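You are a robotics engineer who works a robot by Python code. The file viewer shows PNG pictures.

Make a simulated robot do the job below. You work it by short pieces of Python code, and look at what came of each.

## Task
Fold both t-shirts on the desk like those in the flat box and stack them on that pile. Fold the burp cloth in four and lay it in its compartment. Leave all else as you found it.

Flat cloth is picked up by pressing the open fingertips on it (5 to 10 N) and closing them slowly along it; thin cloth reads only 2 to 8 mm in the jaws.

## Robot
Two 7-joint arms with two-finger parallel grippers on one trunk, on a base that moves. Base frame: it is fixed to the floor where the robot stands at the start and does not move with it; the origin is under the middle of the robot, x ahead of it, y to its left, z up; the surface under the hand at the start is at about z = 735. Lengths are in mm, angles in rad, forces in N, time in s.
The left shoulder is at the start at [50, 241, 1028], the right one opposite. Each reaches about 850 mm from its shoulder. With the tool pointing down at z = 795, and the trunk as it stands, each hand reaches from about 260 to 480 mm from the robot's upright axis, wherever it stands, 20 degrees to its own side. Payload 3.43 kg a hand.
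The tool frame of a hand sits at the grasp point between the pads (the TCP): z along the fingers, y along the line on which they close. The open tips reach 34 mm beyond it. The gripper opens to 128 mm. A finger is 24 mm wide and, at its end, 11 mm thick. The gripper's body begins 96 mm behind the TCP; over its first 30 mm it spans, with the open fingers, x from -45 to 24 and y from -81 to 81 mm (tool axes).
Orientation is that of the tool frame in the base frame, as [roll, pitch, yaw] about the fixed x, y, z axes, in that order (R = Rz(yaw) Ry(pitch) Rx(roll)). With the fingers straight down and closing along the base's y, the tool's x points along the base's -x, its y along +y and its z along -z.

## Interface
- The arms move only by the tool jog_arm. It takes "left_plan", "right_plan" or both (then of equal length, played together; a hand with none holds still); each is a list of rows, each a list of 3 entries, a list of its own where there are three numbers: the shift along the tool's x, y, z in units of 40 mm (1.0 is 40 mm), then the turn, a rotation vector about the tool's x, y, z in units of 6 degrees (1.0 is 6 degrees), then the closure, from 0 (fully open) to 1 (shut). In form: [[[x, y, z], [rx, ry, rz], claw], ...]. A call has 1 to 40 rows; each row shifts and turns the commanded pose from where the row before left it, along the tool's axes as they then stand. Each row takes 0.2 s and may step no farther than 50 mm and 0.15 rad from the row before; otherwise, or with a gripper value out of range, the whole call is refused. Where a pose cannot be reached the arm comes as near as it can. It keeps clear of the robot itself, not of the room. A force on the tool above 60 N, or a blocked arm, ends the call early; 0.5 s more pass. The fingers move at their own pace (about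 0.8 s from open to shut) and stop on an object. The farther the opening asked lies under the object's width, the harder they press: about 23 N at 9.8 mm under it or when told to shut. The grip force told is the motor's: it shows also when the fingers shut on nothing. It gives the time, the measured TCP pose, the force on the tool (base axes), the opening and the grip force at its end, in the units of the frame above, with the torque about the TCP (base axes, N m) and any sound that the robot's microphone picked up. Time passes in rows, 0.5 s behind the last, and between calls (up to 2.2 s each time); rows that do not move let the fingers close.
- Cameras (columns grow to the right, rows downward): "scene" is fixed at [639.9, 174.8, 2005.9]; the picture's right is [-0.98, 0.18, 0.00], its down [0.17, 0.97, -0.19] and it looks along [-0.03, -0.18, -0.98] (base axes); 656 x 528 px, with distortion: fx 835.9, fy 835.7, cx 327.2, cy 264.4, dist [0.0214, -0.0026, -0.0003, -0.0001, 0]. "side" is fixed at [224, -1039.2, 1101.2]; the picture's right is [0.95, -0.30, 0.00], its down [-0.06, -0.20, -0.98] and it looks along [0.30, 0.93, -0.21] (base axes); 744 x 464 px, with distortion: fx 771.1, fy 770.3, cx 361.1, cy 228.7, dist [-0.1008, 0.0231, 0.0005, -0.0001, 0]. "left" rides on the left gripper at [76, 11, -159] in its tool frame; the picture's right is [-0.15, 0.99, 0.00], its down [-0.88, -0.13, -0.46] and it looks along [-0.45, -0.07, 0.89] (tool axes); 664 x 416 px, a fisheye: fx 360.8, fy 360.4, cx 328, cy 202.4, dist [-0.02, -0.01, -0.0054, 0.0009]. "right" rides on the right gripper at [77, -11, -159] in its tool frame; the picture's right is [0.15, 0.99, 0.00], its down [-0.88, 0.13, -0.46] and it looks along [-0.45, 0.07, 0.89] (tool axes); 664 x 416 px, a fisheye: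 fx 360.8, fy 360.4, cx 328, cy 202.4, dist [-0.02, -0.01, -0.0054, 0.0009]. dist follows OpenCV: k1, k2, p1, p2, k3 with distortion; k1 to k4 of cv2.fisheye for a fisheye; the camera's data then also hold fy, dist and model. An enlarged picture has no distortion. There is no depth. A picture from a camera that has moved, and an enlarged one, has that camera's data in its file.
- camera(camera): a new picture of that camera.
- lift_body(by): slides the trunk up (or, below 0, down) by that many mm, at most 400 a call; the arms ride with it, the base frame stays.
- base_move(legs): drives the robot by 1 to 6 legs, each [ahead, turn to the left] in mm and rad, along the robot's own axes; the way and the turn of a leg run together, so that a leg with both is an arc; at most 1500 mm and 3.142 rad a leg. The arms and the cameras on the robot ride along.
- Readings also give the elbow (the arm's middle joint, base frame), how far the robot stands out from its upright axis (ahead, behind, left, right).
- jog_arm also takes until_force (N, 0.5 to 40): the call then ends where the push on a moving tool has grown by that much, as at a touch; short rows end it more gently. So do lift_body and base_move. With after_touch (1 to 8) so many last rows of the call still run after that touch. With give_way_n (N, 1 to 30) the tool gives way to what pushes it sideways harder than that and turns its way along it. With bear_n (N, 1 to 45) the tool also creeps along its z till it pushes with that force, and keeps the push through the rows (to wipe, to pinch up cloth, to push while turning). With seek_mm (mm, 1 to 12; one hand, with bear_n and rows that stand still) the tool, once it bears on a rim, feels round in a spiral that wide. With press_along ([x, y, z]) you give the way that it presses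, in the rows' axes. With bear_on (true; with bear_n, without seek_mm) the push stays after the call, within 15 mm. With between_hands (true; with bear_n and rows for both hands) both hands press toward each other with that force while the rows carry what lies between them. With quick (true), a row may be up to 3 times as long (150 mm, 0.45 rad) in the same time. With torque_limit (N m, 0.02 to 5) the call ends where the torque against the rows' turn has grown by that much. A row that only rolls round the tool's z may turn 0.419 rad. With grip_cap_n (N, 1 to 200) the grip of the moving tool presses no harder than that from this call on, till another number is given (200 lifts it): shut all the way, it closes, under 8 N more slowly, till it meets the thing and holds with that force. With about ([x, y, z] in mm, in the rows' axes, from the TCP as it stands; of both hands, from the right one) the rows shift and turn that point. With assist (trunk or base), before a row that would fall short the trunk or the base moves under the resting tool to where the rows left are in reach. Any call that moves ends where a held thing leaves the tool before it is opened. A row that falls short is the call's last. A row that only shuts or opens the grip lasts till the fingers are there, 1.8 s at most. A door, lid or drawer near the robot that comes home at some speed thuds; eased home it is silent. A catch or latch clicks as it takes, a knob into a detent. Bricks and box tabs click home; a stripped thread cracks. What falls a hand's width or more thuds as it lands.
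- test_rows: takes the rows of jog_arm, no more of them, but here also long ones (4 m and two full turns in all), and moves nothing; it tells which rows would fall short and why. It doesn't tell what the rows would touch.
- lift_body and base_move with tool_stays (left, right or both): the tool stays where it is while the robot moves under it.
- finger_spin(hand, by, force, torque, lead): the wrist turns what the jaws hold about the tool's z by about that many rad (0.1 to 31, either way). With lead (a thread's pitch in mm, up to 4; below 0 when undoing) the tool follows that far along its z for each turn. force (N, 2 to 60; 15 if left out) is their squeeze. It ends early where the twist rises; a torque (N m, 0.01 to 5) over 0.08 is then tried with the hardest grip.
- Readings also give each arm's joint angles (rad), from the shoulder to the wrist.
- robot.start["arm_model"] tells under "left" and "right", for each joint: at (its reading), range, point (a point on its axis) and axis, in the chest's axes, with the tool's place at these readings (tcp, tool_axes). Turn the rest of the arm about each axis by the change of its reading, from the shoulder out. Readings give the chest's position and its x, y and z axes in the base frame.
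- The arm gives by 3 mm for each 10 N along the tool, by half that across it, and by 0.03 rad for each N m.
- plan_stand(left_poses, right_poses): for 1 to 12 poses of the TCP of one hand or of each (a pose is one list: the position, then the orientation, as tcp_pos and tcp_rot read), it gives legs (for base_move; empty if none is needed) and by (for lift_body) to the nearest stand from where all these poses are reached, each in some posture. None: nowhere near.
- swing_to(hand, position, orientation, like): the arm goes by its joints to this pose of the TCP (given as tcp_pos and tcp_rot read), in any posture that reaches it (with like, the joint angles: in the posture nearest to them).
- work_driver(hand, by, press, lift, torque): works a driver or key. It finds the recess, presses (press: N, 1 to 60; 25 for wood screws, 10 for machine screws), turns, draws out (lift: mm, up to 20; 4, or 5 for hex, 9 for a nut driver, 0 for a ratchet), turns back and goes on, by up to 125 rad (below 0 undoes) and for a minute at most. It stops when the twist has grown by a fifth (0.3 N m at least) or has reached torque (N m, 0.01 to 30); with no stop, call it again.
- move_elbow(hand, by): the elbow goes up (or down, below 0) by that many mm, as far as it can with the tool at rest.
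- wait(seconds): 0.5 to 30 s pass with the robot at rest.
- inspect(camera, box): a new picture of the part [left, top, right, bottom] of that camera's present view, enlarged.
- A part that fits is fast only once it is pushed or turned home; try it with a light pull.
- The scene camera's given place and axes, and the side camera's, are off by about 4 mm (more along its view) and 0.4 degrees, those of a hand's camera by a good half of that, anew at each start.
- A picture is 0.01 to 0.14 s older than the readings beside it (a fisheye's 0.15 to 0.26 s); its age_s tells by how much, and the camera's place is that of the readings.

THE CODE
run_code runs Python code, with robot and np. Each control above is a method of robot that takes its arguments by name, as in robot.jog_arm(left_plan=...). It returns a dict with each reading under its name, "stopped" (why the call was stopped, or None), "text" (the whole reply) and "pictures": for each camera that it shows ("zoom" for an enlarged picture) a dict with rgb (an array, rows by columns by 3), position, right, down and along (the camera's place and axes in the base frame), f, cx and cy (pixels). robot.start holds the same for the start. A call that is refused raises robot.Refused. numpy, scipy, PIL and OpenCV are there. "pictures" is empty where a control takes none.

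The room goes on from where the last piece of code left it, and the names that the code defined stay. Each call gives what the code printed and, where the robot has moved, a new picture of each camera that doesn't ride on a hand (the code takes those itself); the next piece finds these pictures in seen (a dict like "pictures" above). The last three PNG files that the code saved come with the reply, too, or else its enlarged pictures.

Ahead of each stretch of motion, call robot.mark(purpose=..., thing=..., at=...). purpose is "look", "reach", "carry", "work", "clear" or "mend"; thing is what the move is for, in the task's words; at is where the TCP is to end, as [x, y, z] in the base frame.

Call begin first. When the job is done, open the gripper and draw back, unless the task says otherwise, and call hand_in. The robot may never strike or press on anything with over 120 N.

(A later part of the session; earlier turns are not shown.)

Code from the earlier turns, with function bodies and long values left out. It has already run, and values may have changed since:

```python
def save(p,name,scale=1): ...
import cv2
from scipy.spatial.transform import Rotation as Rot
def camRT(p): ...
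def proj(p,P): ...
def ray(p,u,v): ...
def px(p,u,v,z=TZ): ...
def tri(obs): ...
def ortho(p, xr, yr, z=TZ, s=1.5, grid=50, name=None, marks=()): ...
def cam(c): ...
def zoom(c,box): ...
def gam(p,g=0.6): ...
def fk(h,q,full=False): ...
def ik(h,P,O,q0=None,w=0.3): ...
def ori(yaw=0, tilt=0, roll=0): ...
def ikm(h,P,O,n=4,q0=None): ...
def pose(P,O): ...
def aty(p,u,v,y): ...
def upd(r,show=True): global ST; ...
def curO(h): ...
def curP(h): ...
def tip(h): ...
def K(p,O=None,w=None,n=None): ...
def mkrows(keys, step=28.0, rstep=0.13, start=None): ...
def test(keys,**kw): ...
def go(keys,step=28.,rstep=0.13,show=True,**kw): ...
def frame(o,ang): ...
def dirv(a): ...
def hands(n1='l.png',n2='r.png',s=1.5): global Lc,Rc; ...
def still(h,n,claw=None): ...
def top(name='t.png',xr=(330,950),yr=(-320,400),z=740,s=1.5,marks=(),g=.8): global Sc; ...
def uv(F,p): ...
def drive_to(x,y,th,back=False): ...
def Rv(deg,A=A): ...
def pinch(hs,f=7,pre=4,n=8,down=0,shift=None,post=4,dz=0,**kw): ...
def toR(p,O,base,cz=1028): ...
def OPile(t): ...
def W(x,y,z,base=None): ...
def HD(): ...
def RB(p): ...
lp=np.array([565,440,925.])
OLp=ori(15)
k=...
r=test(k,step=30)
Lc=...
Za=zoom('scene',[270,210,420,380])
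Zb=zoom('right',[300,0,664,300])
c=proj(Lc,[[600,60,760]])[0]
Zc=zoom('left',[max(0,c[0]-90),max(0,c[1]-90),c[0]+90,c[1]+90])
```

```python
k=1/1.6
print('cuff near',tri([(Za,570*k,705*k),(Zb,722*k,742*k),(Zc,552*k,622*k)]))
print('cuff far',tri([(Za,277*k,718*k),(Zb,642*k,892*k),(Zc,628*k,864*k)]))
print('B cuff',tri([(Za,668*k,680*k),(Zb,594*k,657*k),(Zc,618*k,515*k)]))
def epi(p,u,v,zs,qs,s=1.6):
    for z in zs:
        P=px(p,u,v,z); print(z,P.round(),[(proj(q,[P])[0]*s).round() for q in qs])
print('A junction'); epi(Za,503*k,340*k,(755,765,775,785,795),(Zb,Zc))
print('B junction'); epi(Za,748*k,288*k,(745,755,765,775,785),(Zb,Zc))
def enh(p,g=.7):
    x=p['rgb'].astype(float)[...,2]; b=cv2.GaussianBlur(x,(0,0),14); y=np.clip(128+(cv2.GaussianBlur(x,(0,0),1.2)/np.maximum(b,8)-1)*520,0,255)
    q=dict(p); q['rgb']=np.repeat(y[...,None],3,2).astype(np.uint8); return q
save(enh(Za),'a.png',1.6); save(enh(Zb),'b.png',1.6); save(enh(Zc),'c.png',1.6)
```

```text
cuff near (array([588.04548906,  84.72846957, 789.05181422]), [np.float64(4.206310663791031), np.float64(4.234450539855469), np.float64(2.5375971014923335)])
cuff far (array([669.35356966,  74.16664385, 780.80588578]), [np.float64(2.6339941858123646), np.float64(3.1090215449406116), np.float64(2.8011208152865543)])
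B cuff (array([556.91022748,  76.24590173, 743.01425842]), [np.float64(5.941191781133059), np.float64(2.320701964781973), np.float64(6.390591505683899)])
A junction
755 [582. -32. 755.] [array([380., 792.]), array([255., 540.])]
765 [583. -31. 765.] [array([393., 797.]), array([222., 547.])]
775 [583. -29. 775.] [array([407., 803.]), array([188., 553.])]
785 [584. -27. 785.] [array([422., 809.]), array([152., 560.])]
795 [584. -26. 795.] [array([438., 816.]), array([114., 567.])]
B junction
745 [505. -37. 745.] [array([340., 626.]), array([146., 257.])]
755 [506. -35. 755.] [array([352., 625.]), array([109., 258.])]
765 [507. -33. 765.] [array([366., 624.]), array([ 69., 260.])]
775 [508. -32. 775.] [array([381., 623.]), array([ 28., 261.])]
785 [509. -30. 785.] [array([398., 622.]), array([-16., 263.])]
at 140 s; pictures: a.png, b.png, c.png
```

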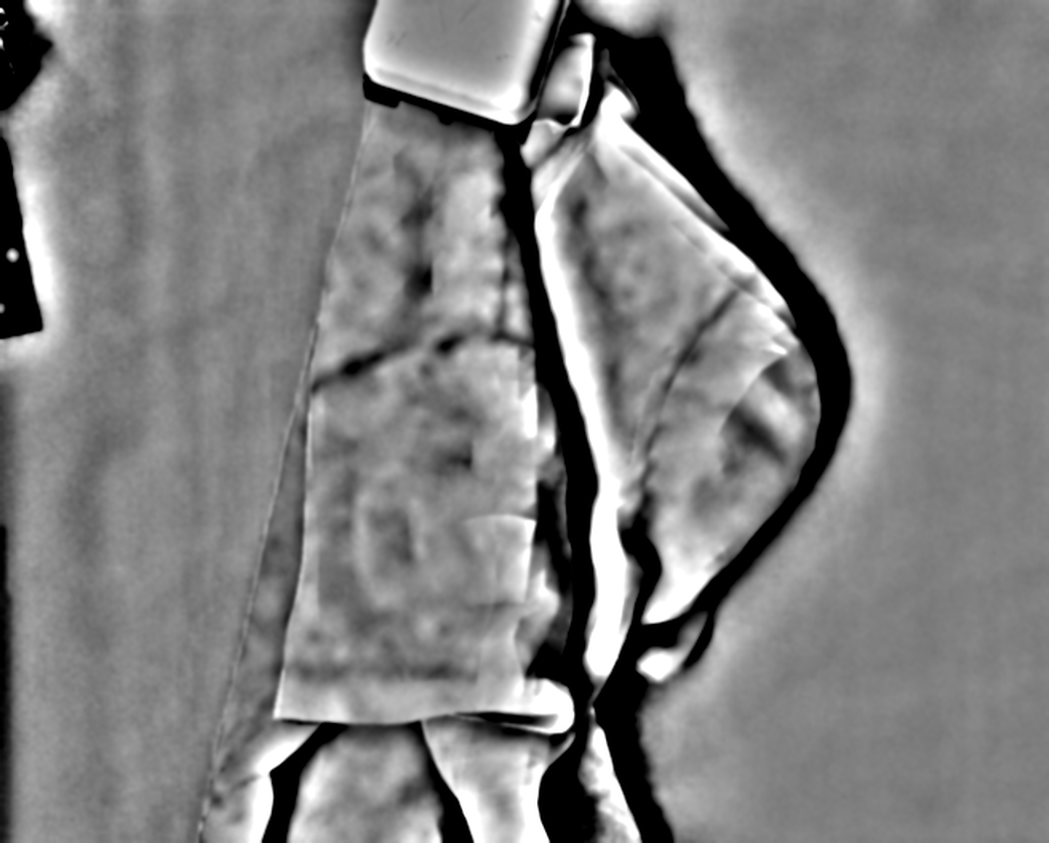

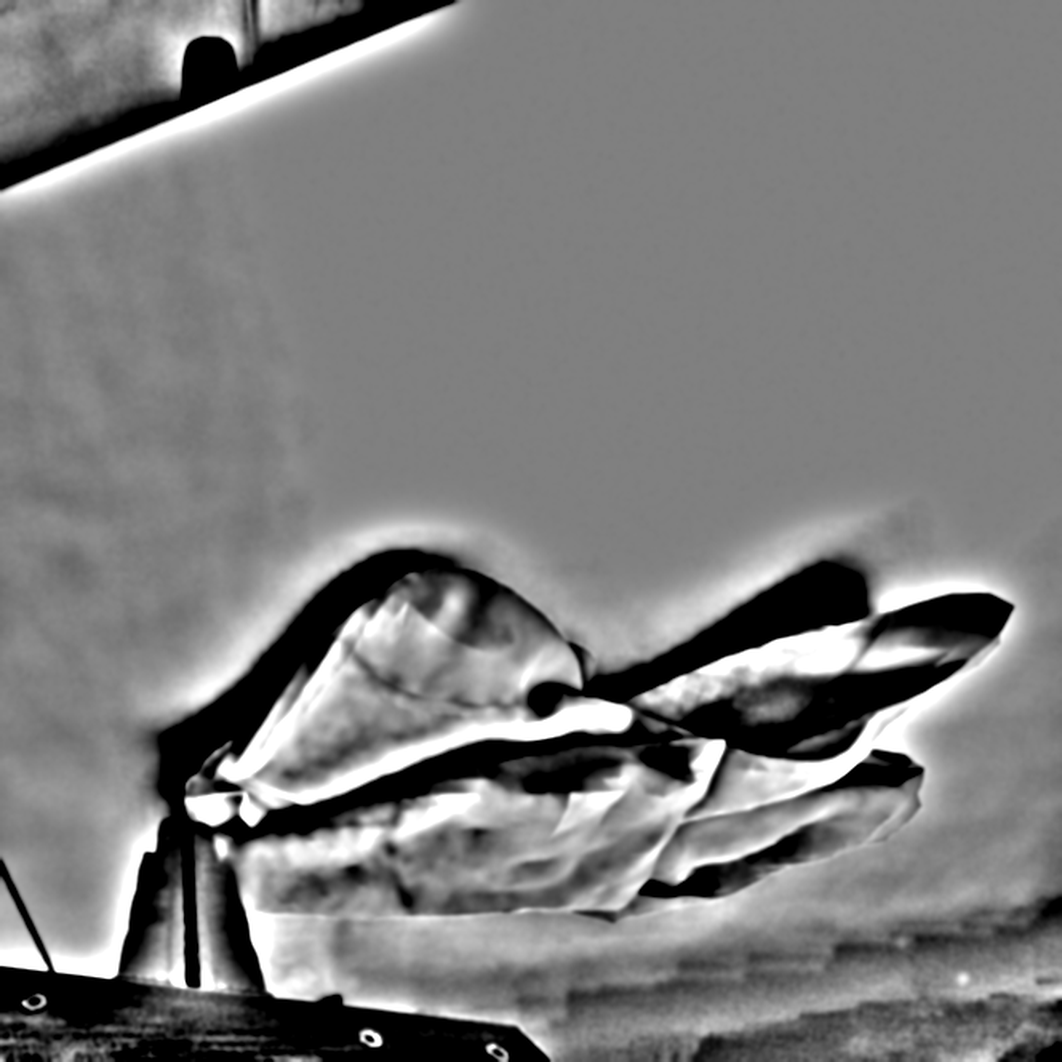

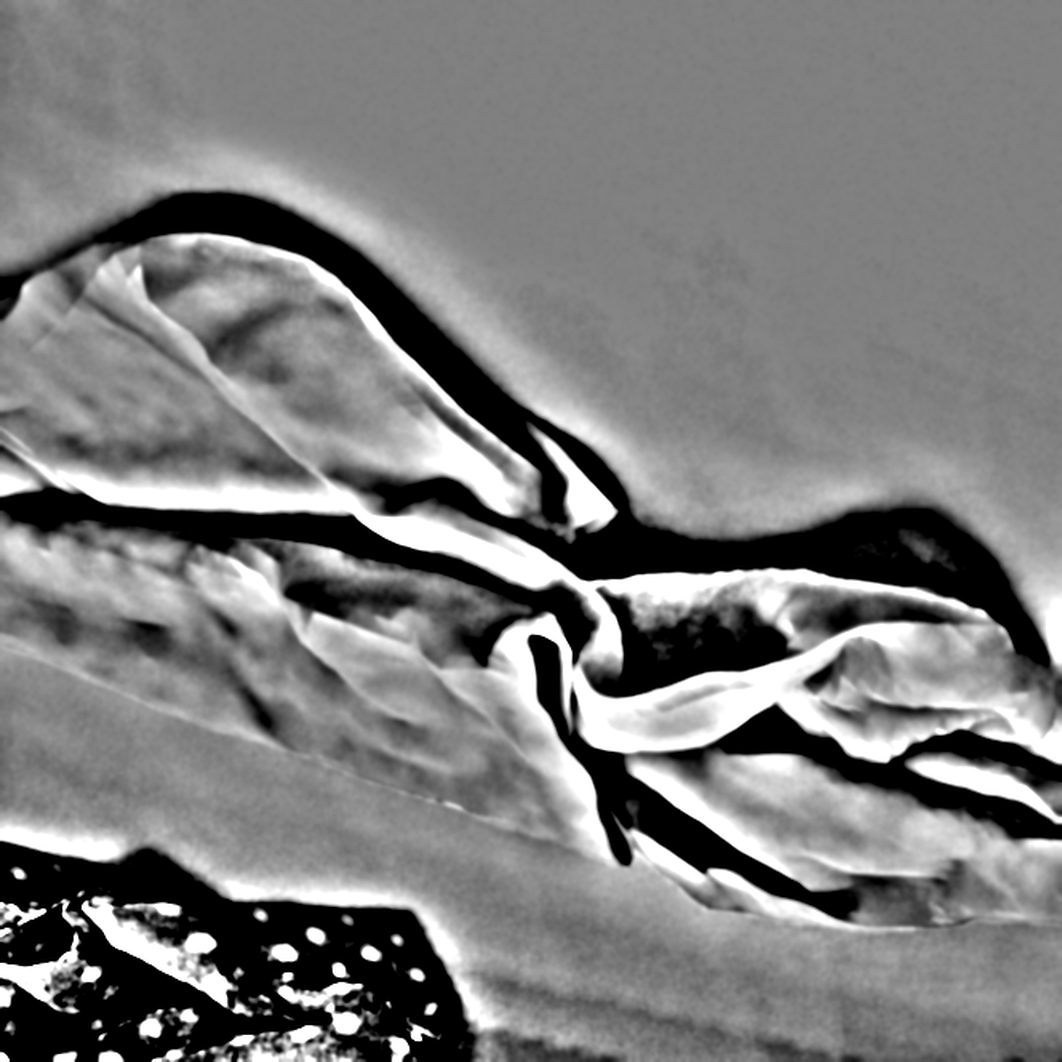

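```python
robot.mark(purpose='clear',thing='blue t-shirt, collar',at=[545,-150,900])
b=tip('right')
go({'right':[K(b+[0,0,-8],None,26,n=3),K(b+[0,-14,25],n=2),K([560,-120,870],ori(-60),40)]},show=False)
robot.mark(purpose='reach',thing='blue t-shirt, upper shoulder',at=[575,-28,795])
upd(robot.base_move(legs=[[0,float(np.radians(-35-HD()))]]))
def Rax(deg,ang): return Rot.from_rotvec(np.radians(deg)*dirv(ang+90)).as_matrix()   # -deg: tips swing toward direction ang
OA=Rax(-15,0)@ori(90)
k={'left':[K([600,150,880],ori(55),44),K([585,-15,830],OA)],
   'right':[K([445,-215,880],ori(-120)),K([425,-240,880],ori(-180))]}
r=test(k,rstep=.145)
if 'every row' in r['text']:
    go(k,rstep=.145); top(g=.7); hands()
```

```text
t 144.2 stopped None base [174.2, 243.7, -0.609] chest [176.2, 242.1, 1027.0]
  left tip [602.5 334.2 925.5] rot [-3.14, 0.005, -3.136] F [1.3, -2.2, -1.8] w 50.1 gf 0.1 q [ 2.01  1.34 -1.39  2.22 -1.1   1.98 -1.53] el [593.0, 607.0, 1069.0]
  right tip [ 456.  -205.5  870.1] rot [-3.136, 0.002, 1.833] F [-1.2, 0.5, -1.6] w 40.0 gf 0.1 q [ 1.9   0.7  -1.67  1.61 -1.32  1.68 -1.54] el [166.0, -271.0, 1105.0]
15 rows: every row is in reach
t 147.6 stopped None base [174.2, 243.7, -0.609] chest [176.3, 242.3, 1027.2]
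  left tip [584.8 -14.8 829.5] rot [-2.876, 0.002, -1.572] F [1.3, 0.0, -0.5] w 44.2 gf 0.2 q [ 1.88  0.16 -1.74  1.58 -1.51  1.57  0.42] el [615.0, 266.0, 1118.0]
  right tip [ 425.5 -240.2  880.5] rot [3.142, -0.002, -0.002] F [-0.5, -0.1, 0.3] w 40.0 gf 0.0 q [ 2.01  0.81 -1.8   1.62 -1.26  1.65  0.18] el [128.0, -276.0, 1120.0]
   ["left joints allow a turn about the tool's z of: [3.316, -2.618]", "right joints allow a turn about the tool's z of: [2.967, -3.142]"]
at 148 s; pictures: scene, side, t.png, l.png
```

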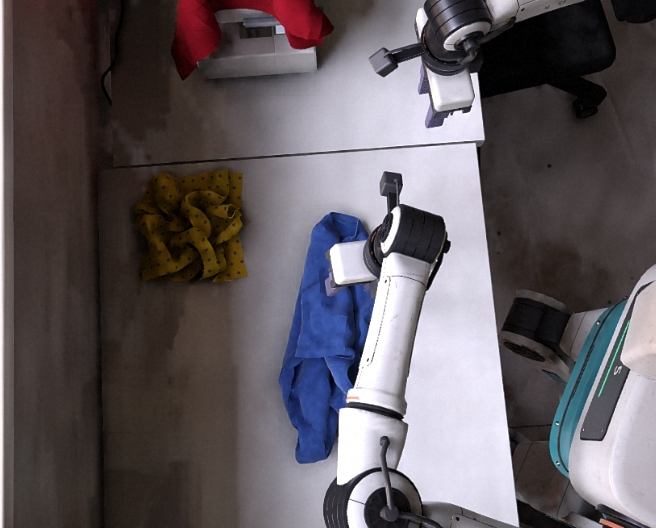

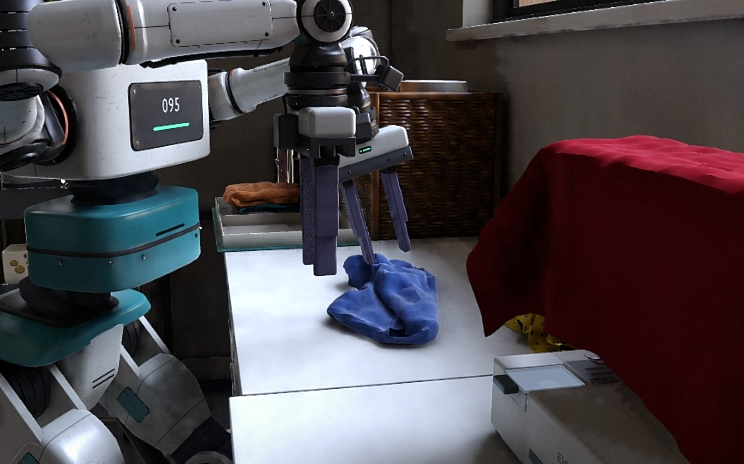

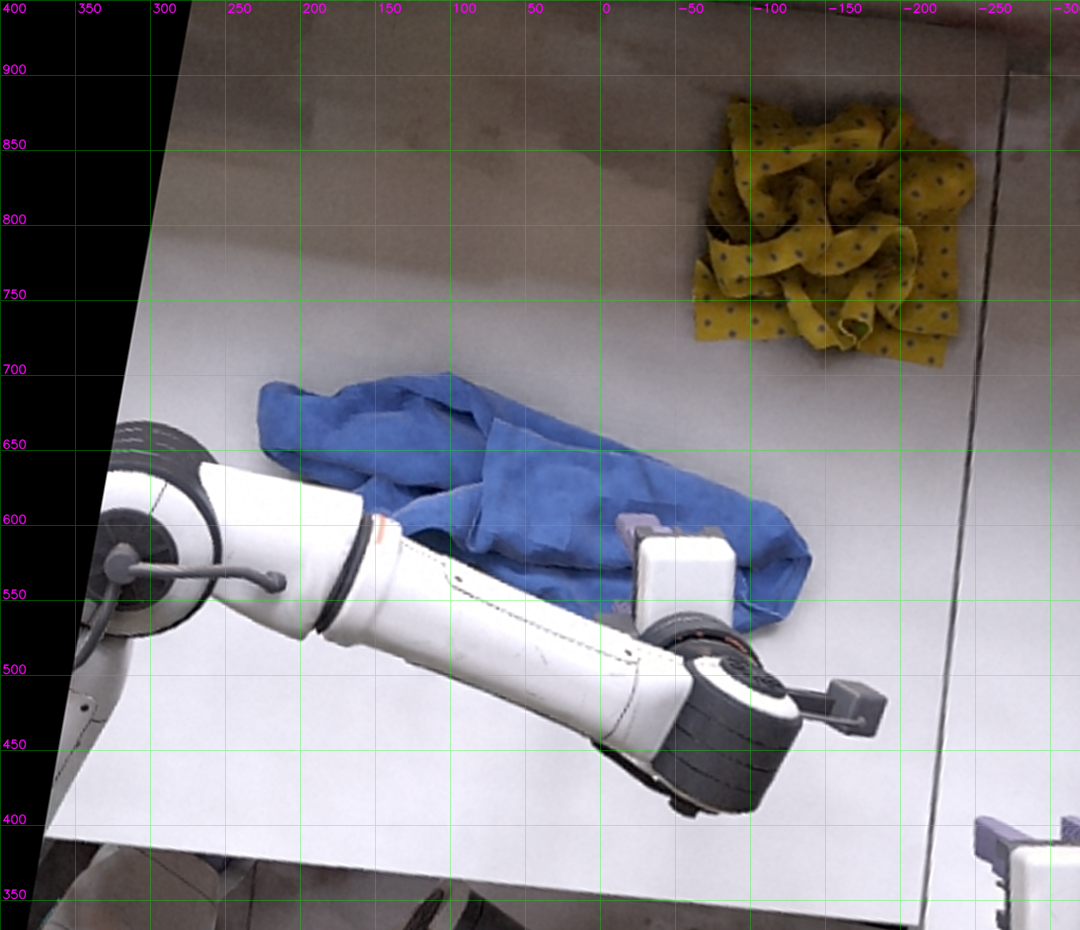

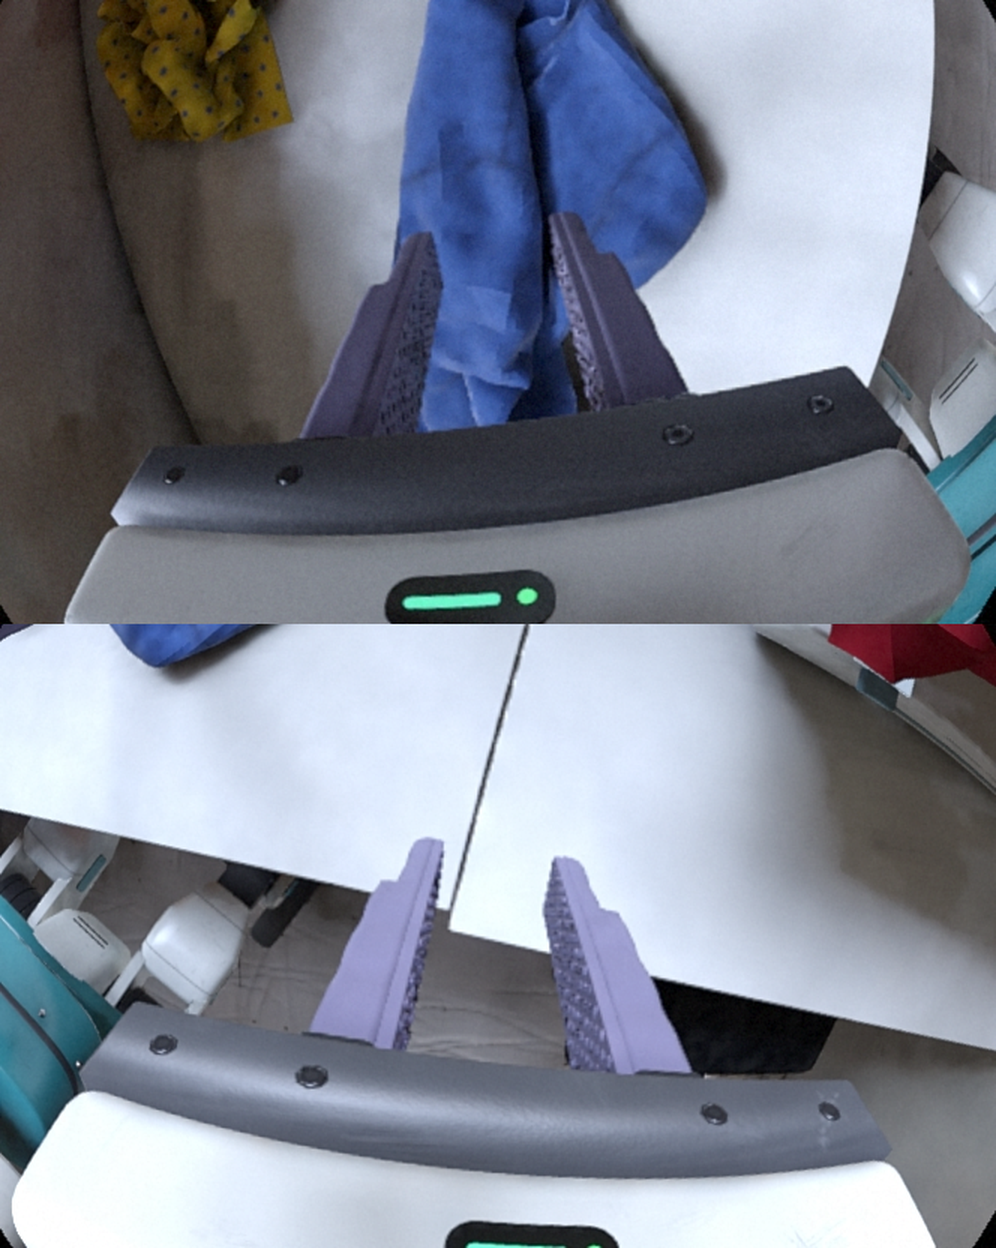

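```python
Zl=zoom('left',[250,0,490,200]); save(gam(Zl,.7),'a.png',1.5)
for n,(u,v) in dict(Aj=(512,152),Aedge=(533,160),Bj=(663,143),Bedge=(680,135),Btip=(706,205)).items():
    print(n,[px(Lc,u/1.5,v/1.5,z).round() for z in (755,765,775)])
```

```text
Aj [array([589., -39., 755.]), array([586., -41., 765.]), array([584., -43., 775.])]
Aedge [array([579., -34., 755.]), array([577., -36., 765.]), array([574., -38., 775.])]
Bj [array([515., -39., 755.]), array([515., -41., 765.]), array([515., -43., 775.])]
Bedge [array([506., -43., 755.]), array([507., -44., 765.]), array([507., -46., 775.])]
Btip [array([495.,  -7., 755.]), array([496., -10., 765.]), array([497., -14., 775.])]
at 148 s; pictures: a.png
```

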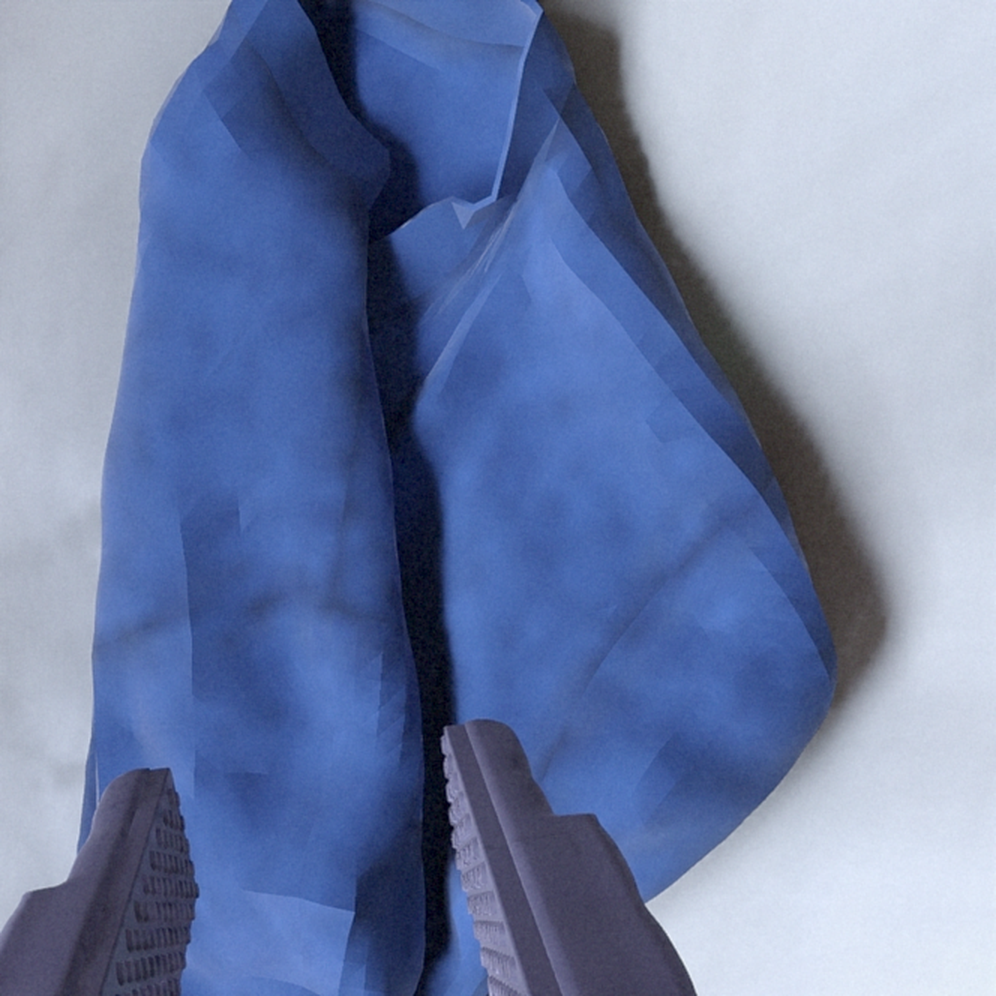

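```python
OA=Rax(-10,0)@ori(90)
k={'left':[K([587,-34,785],OA,42),K([590,-35,754],n=3),K([590,-35,754],n=1),K([577,-35,752],None,0,n=7),K([577,-35,752],n=3)]}
go(k,step=20); hands()
```

```text
t 156.5 stopped None base [174.2, 243.7, -0.609] chest [176.2, 242.1, 1027.2]
  left tip [577.1 -35.9 753. ] rot [-2.969, -0.002, -1.574] F [1.8, -1.5, -2.1] w 2.5 gf 11.2 q [ 1.72  0.12 -1.79  1.47 -1.56  1.45  0.38] el [617.0, 248.0, 1070.0]
  right tip [ 425.5 -240.2  880.3] rot [-3.142, -0.002, 0.002] F [0.0, 0.9, -0.4] w 40.0 gf 0.0 q [ 2.01  0.81 -1.8   1.62 -1.27  1.65  0.18] el [128.0, -276.0, 1120.0]
   ["left joints allow a turn about the tool's z of: [3.316, -2.618]"]
at 157 s; pictures: scene, side, l.png
```

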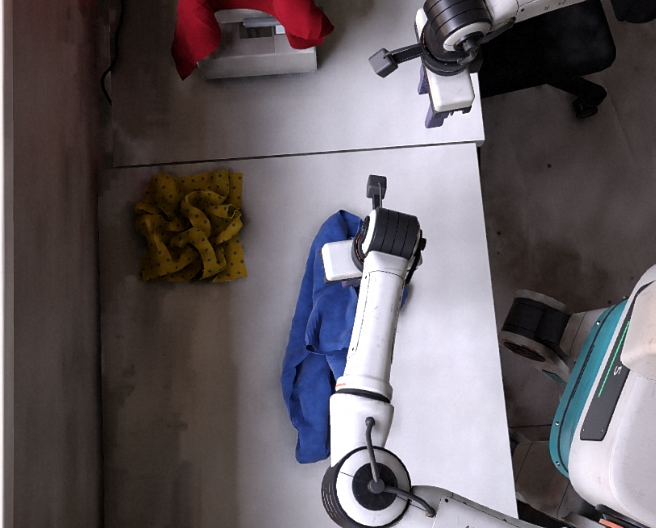

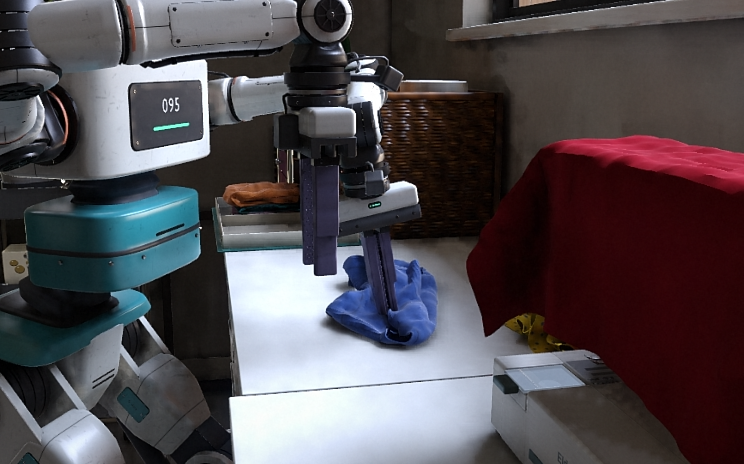

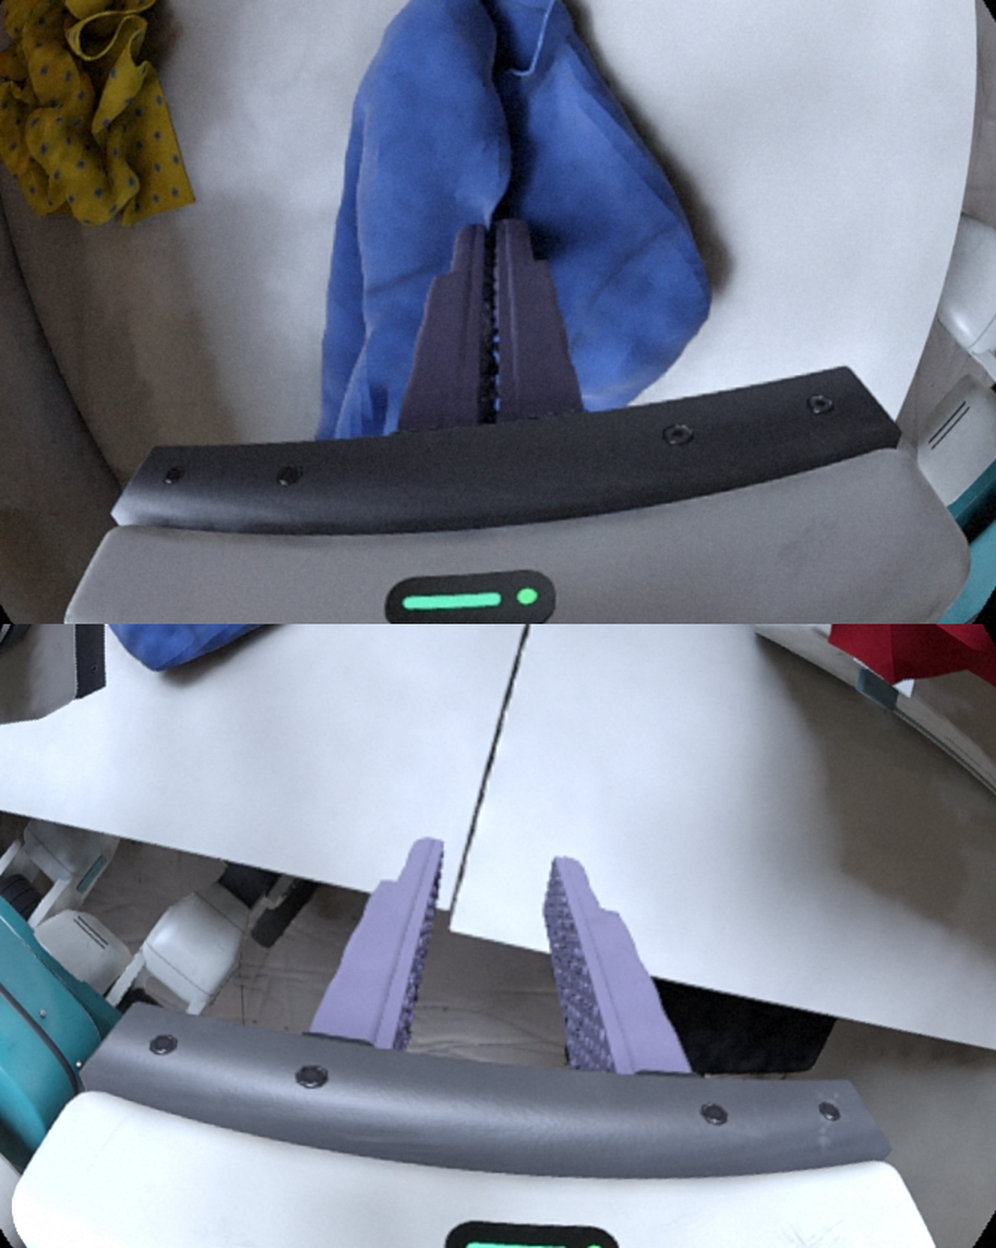

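```python
robot.mark(purpose='reach',thing='blue t-shirt, lower shoulder',at=[512,-40,780])
OB=Rax(-8,30)@ori(-240)
k={'left':[K([600,-32,800],Rax(2,0)@ori(88)),K([660,-20,815],Rax(14,20)@ori(85)),K([668,-18,815],Rax(16,20)@ori(85))],
   'right':[K([435,-190,870],ori(-200)),K([470,-90,845],Rax(-8,30)@ori(-230),46),K([495,-48,800],OB)]}
r=test(k,step=22)
if 'every row' in r['text']:
    go(k,step=22); top(g=.7); hands()
```

```text
12 rows: every row is in reach
t 159.4 stopped None base [174.2, 243.7, -0.609] chest [176.2, 242.0, 1026.9]
  left tip [667.3 -17.6 814.3] rot [2.883, -0.117, -1.635] F [-0.1, -1.3, -1.5] w 2.5 gf 11.7 q [ 1.66  0.28 -1.57  0.98 -1.24  1.61 -0.32] el [642.0, 293.0, 1053.0]
  right tip [494.3 -48.4 799. ] rot [-3.007, -0.004, -1.049] F [0.4, 0.0, -1.4] w 45.1 gf 0.1 q [ 1.96  0.47 -1.9   1.87 -1.3   1.21  1.75] el [224.0, -238.0, 1129.0]
   ["left joints allow a turn about the tool's z of: [2.618, -3.491]", "right joints allow a turn about the tool's z of: [1.745, -4.712]"]
at 159 s; pictures: scene, side, t.png, l.png
```

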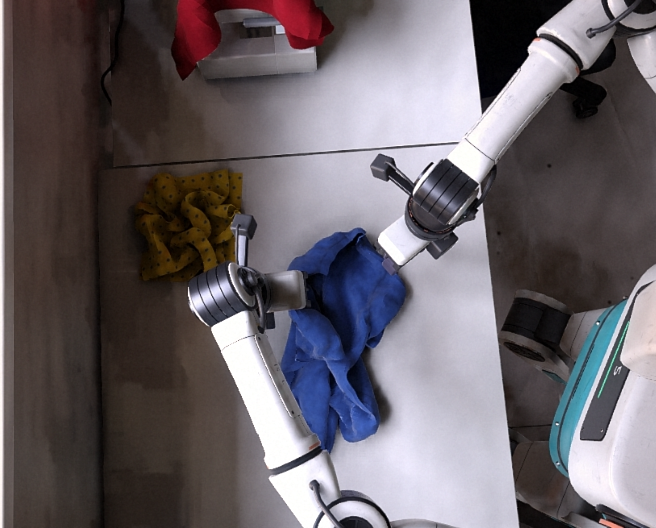

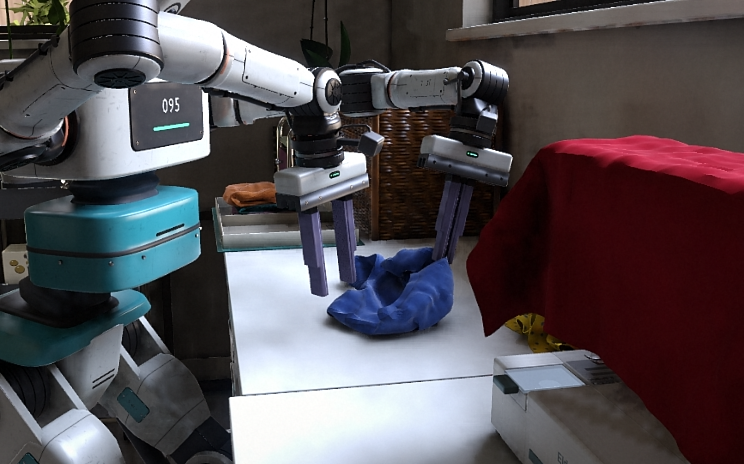

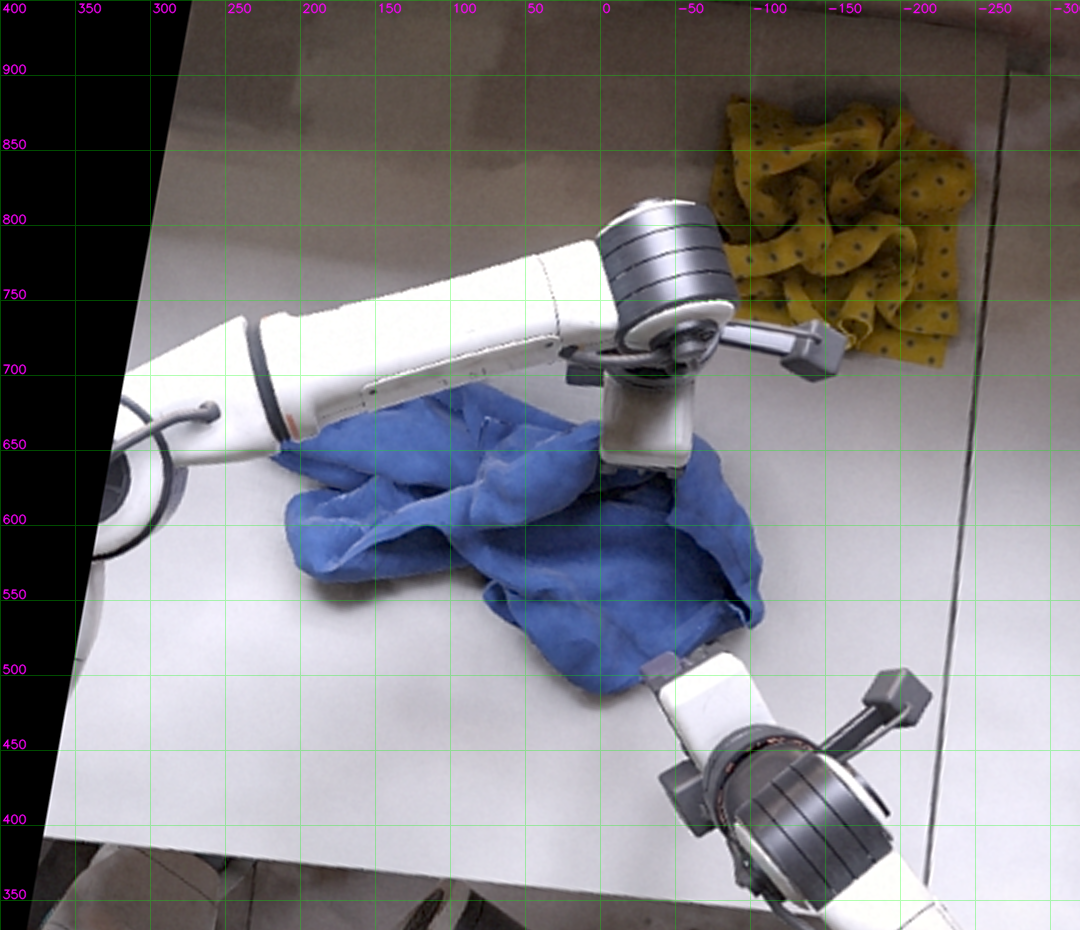

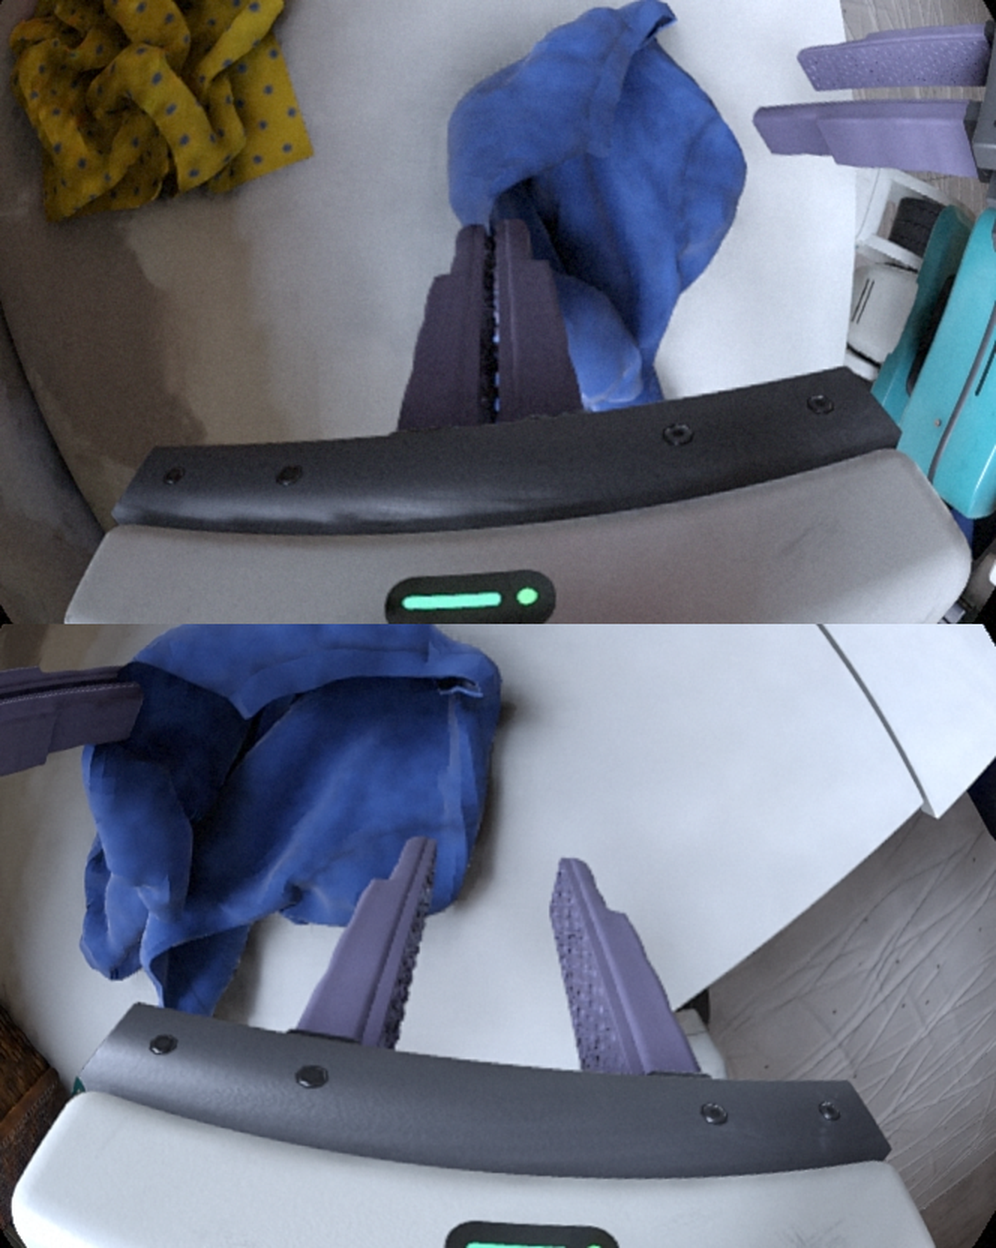

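```python
Zr=zoom('right',[170,10,380,220]); save(gam(Zr,.7),'a.png',1.5)
Zs=zoom('side',[320,270,420,345]); save(gam(Zs,.7),'b.png',1.3)
ortho(gam(Zr,.7),(440,620),(-140,80),z=760,s=4,grid=20,name='c.png')
```

```text
at 159 s; pictures: a.png, b.png, c.png
```

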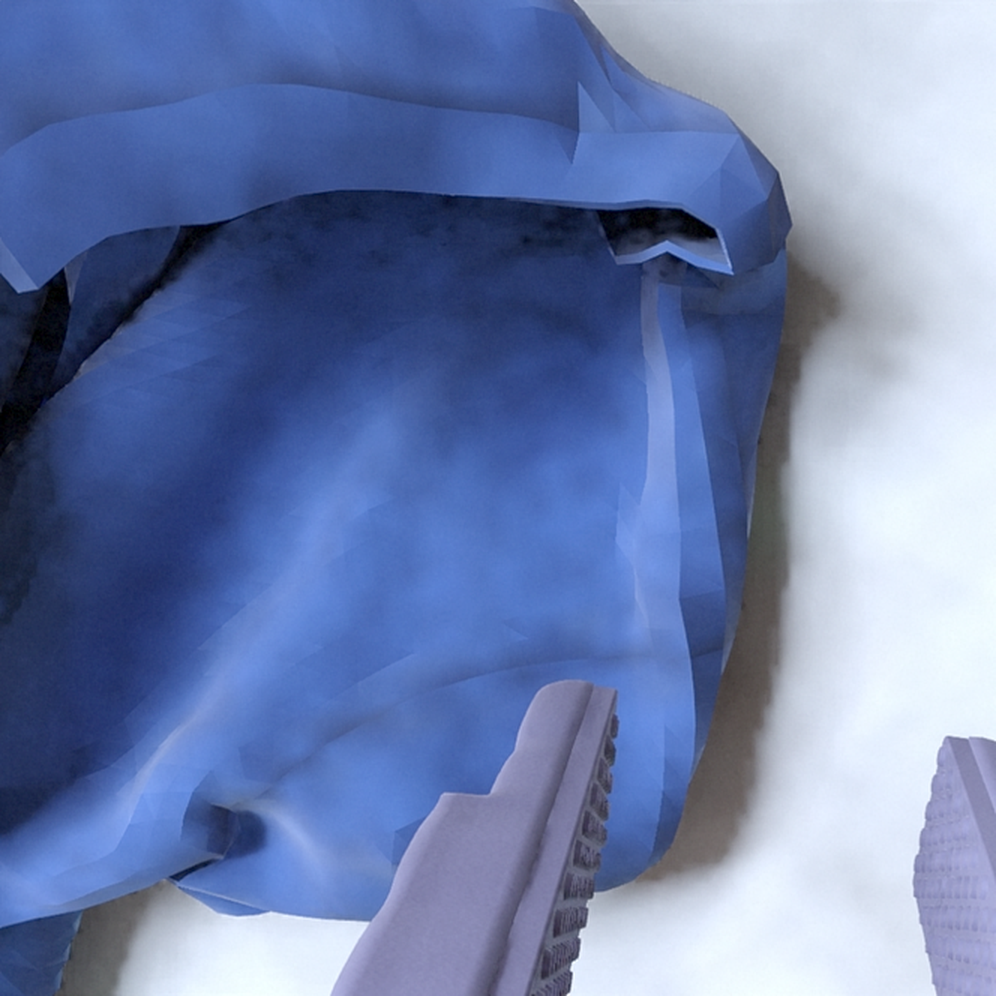

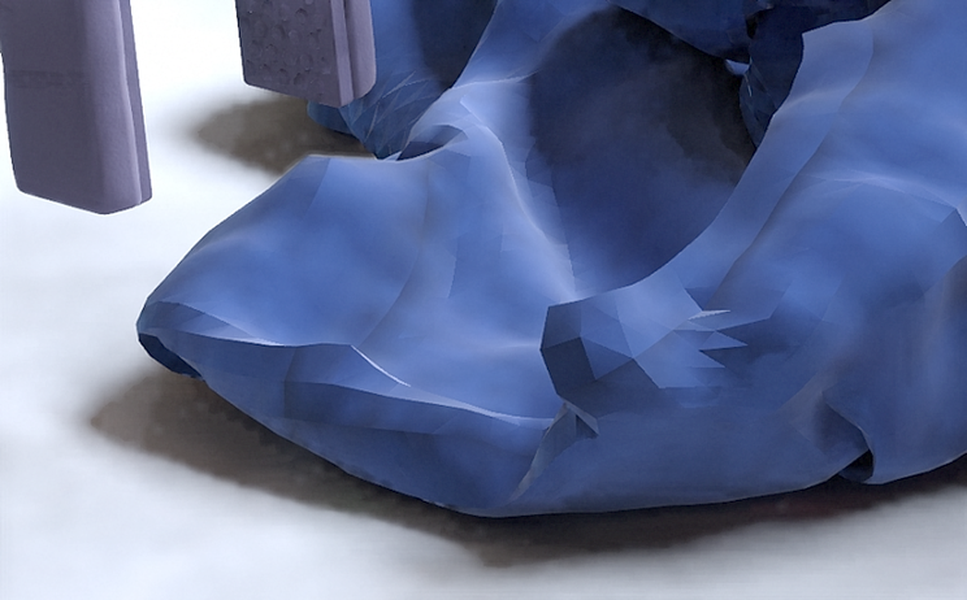

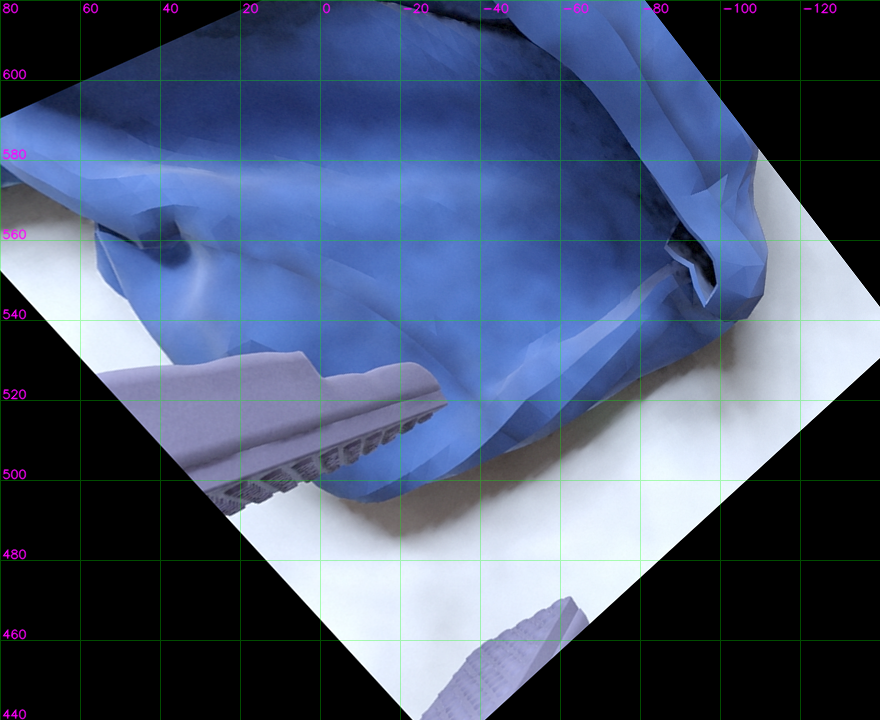

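```python
pb=np.array([514,-40,748.])
k={'right':[K(pb+[-3,-2,25],None,42),K(pb,n=3),K(pb,n=1),K(pb+4*dirv(30),None,0,n=7),K(pb+4*dirv(30),n=3)]}
go(k,step=20); hands()
```

```text
t 163.7 stopped None base [174.2, 243.7, -0.609] chest [176.2, 242.1, 1026.9]
  left tip [667.4 -17.5 814.1] rot [2.885, -0.117, -1.637] F [-0.1, -1.2, -1.6] w 2.5 gf 10.4 q [ 1.66  0.28 -1.57  0.98 -1.24  1.61 -0.32] el [642.0, 293.0, 1053.0]
  right tip [517.7 -37.8 748.5] rot [-3.002, 0.005, -1.051] F [-1.2, 0.0, -0.5] w 2.1 gf 22.8 q [ 1.85  0.39 -1.94  1.78 -1.39  1.13  1.76] el [254.0, -229.0, 1101.0]
   ["right joints allow a turn about the tool's z of: [1.222, -4.712]"]
at 164 s; pictures: scene, side, l.png
```

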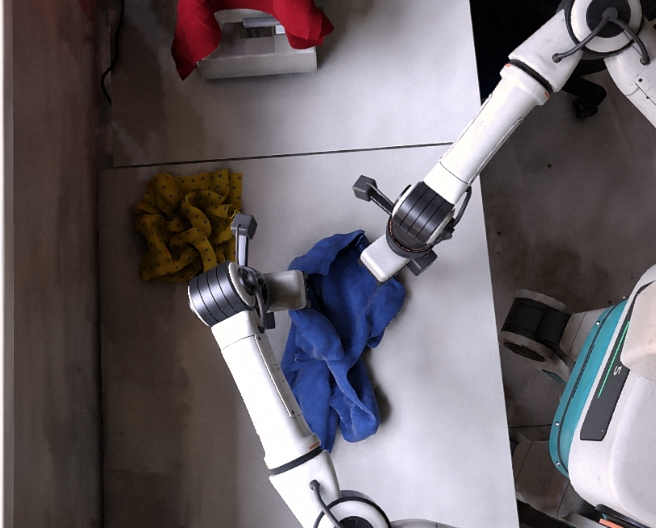

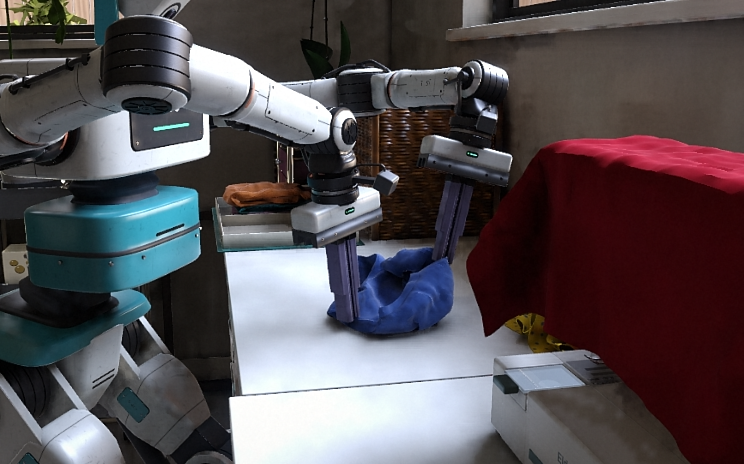

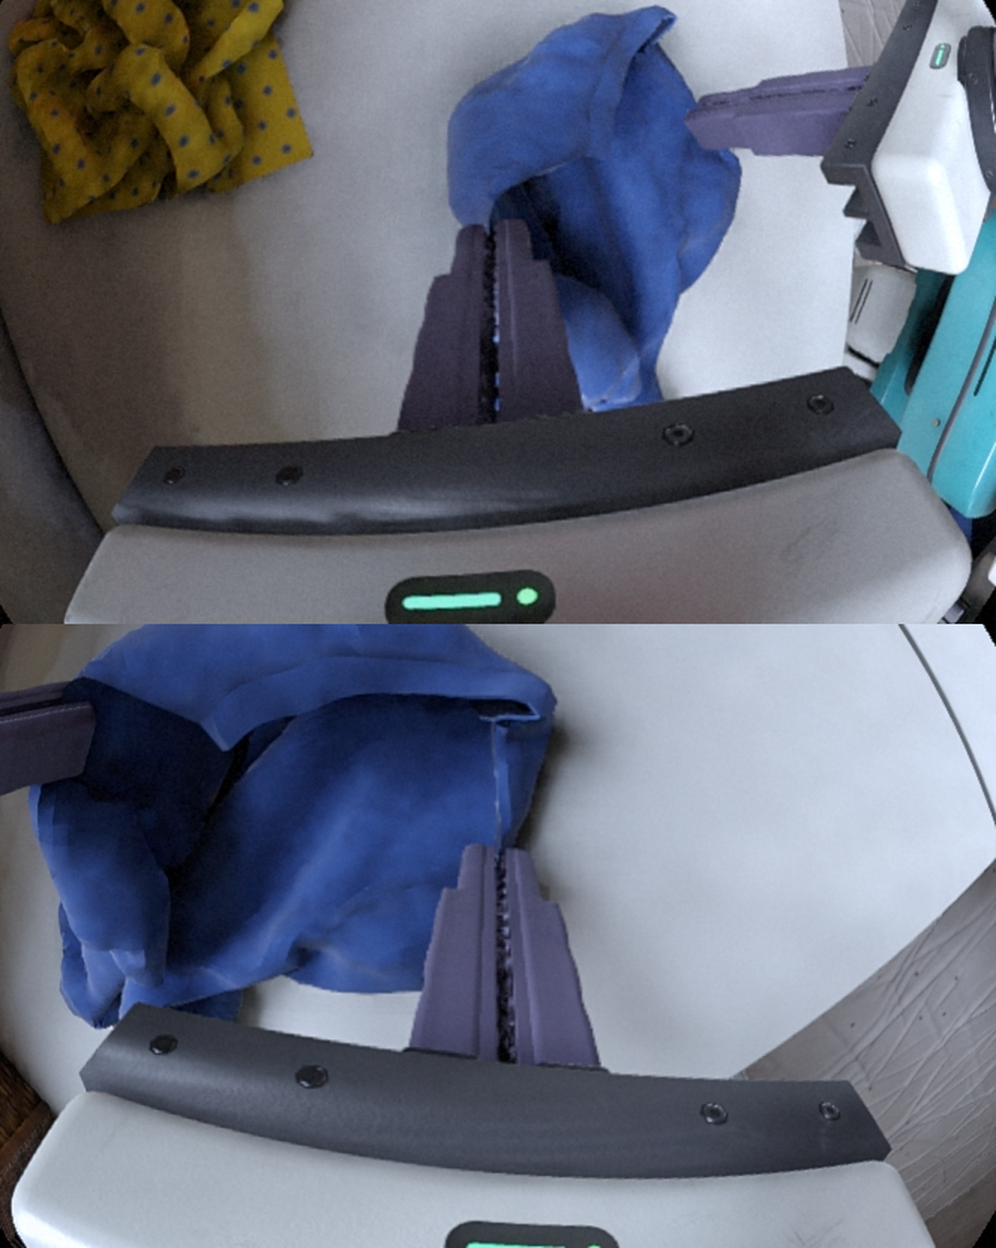

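```python
def two(side,hd,lean,fwd=0,dy=0):
    # closing axis along heading hd; lean outward; fwd>0: tips swing ahead
    s=1 if side=='left' else -1
    return Rax(-fwd,hd)@ori(hd+90*s+dy,-lean)
H=HD()
robot.mark(purpose='work',thing='blue t-shirt: hang it by the shoulders',at=list(W(430,-105,1160)))
k={'left':[K([655,5,860],Rax(12,40)@ori(78)),K([625,50,980],two('left',H,24,0,12)),K(W(440,105,1125),two('left',H,35,18))],
   'right':[K([500,-50,830],Rax(-12,35)@ori(-215)),K([480,-72,975],two('right',H,22,8,-45)),K(W(440,-105,1125),two('right',H,35,18))]}
r=test(k,step=26)
if 'every row' in r['text']:
    go(k,step=26); hands(); save(gam(zoom('side',[230,0,520,340]),.8),'z.png',1.5)
```

```text
18 rows: every row is in reach
t 167.8 stopped None base [174.2, 243.7, -0.609] chest [176.2, 242.1, 1026.0]
  left tip [ 595.2   79.2 1125.2] rot [-2.766, -0.576, -2.391] F [-0.9, -0.7, -4.2] w 2.8 gf 11.2 q [ 2.05  0.81 -1.16  1.65 -1.04  1.59 -0.56] el [639.0, 471.0, 1137.0]
  right tip [ 474.8  -92.3 1125.9] rot [2.759, -0.574, 1.182] F [-0.4, 0.8, -0.7] w 2.1 gf 22.6 q [ 2.15  0.82 -1.3   1.64 -0.97  1.52 -0.61] el [107.0, -266.0, 1153.0]
   ["left joints allow a turn about the tool's z of: [2.443, -4.189]", "right joints allow a turn about the tool's z of: [4.189, -2.443]"]
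at 169 s; pictures: scene, side, l.png, z.png
```

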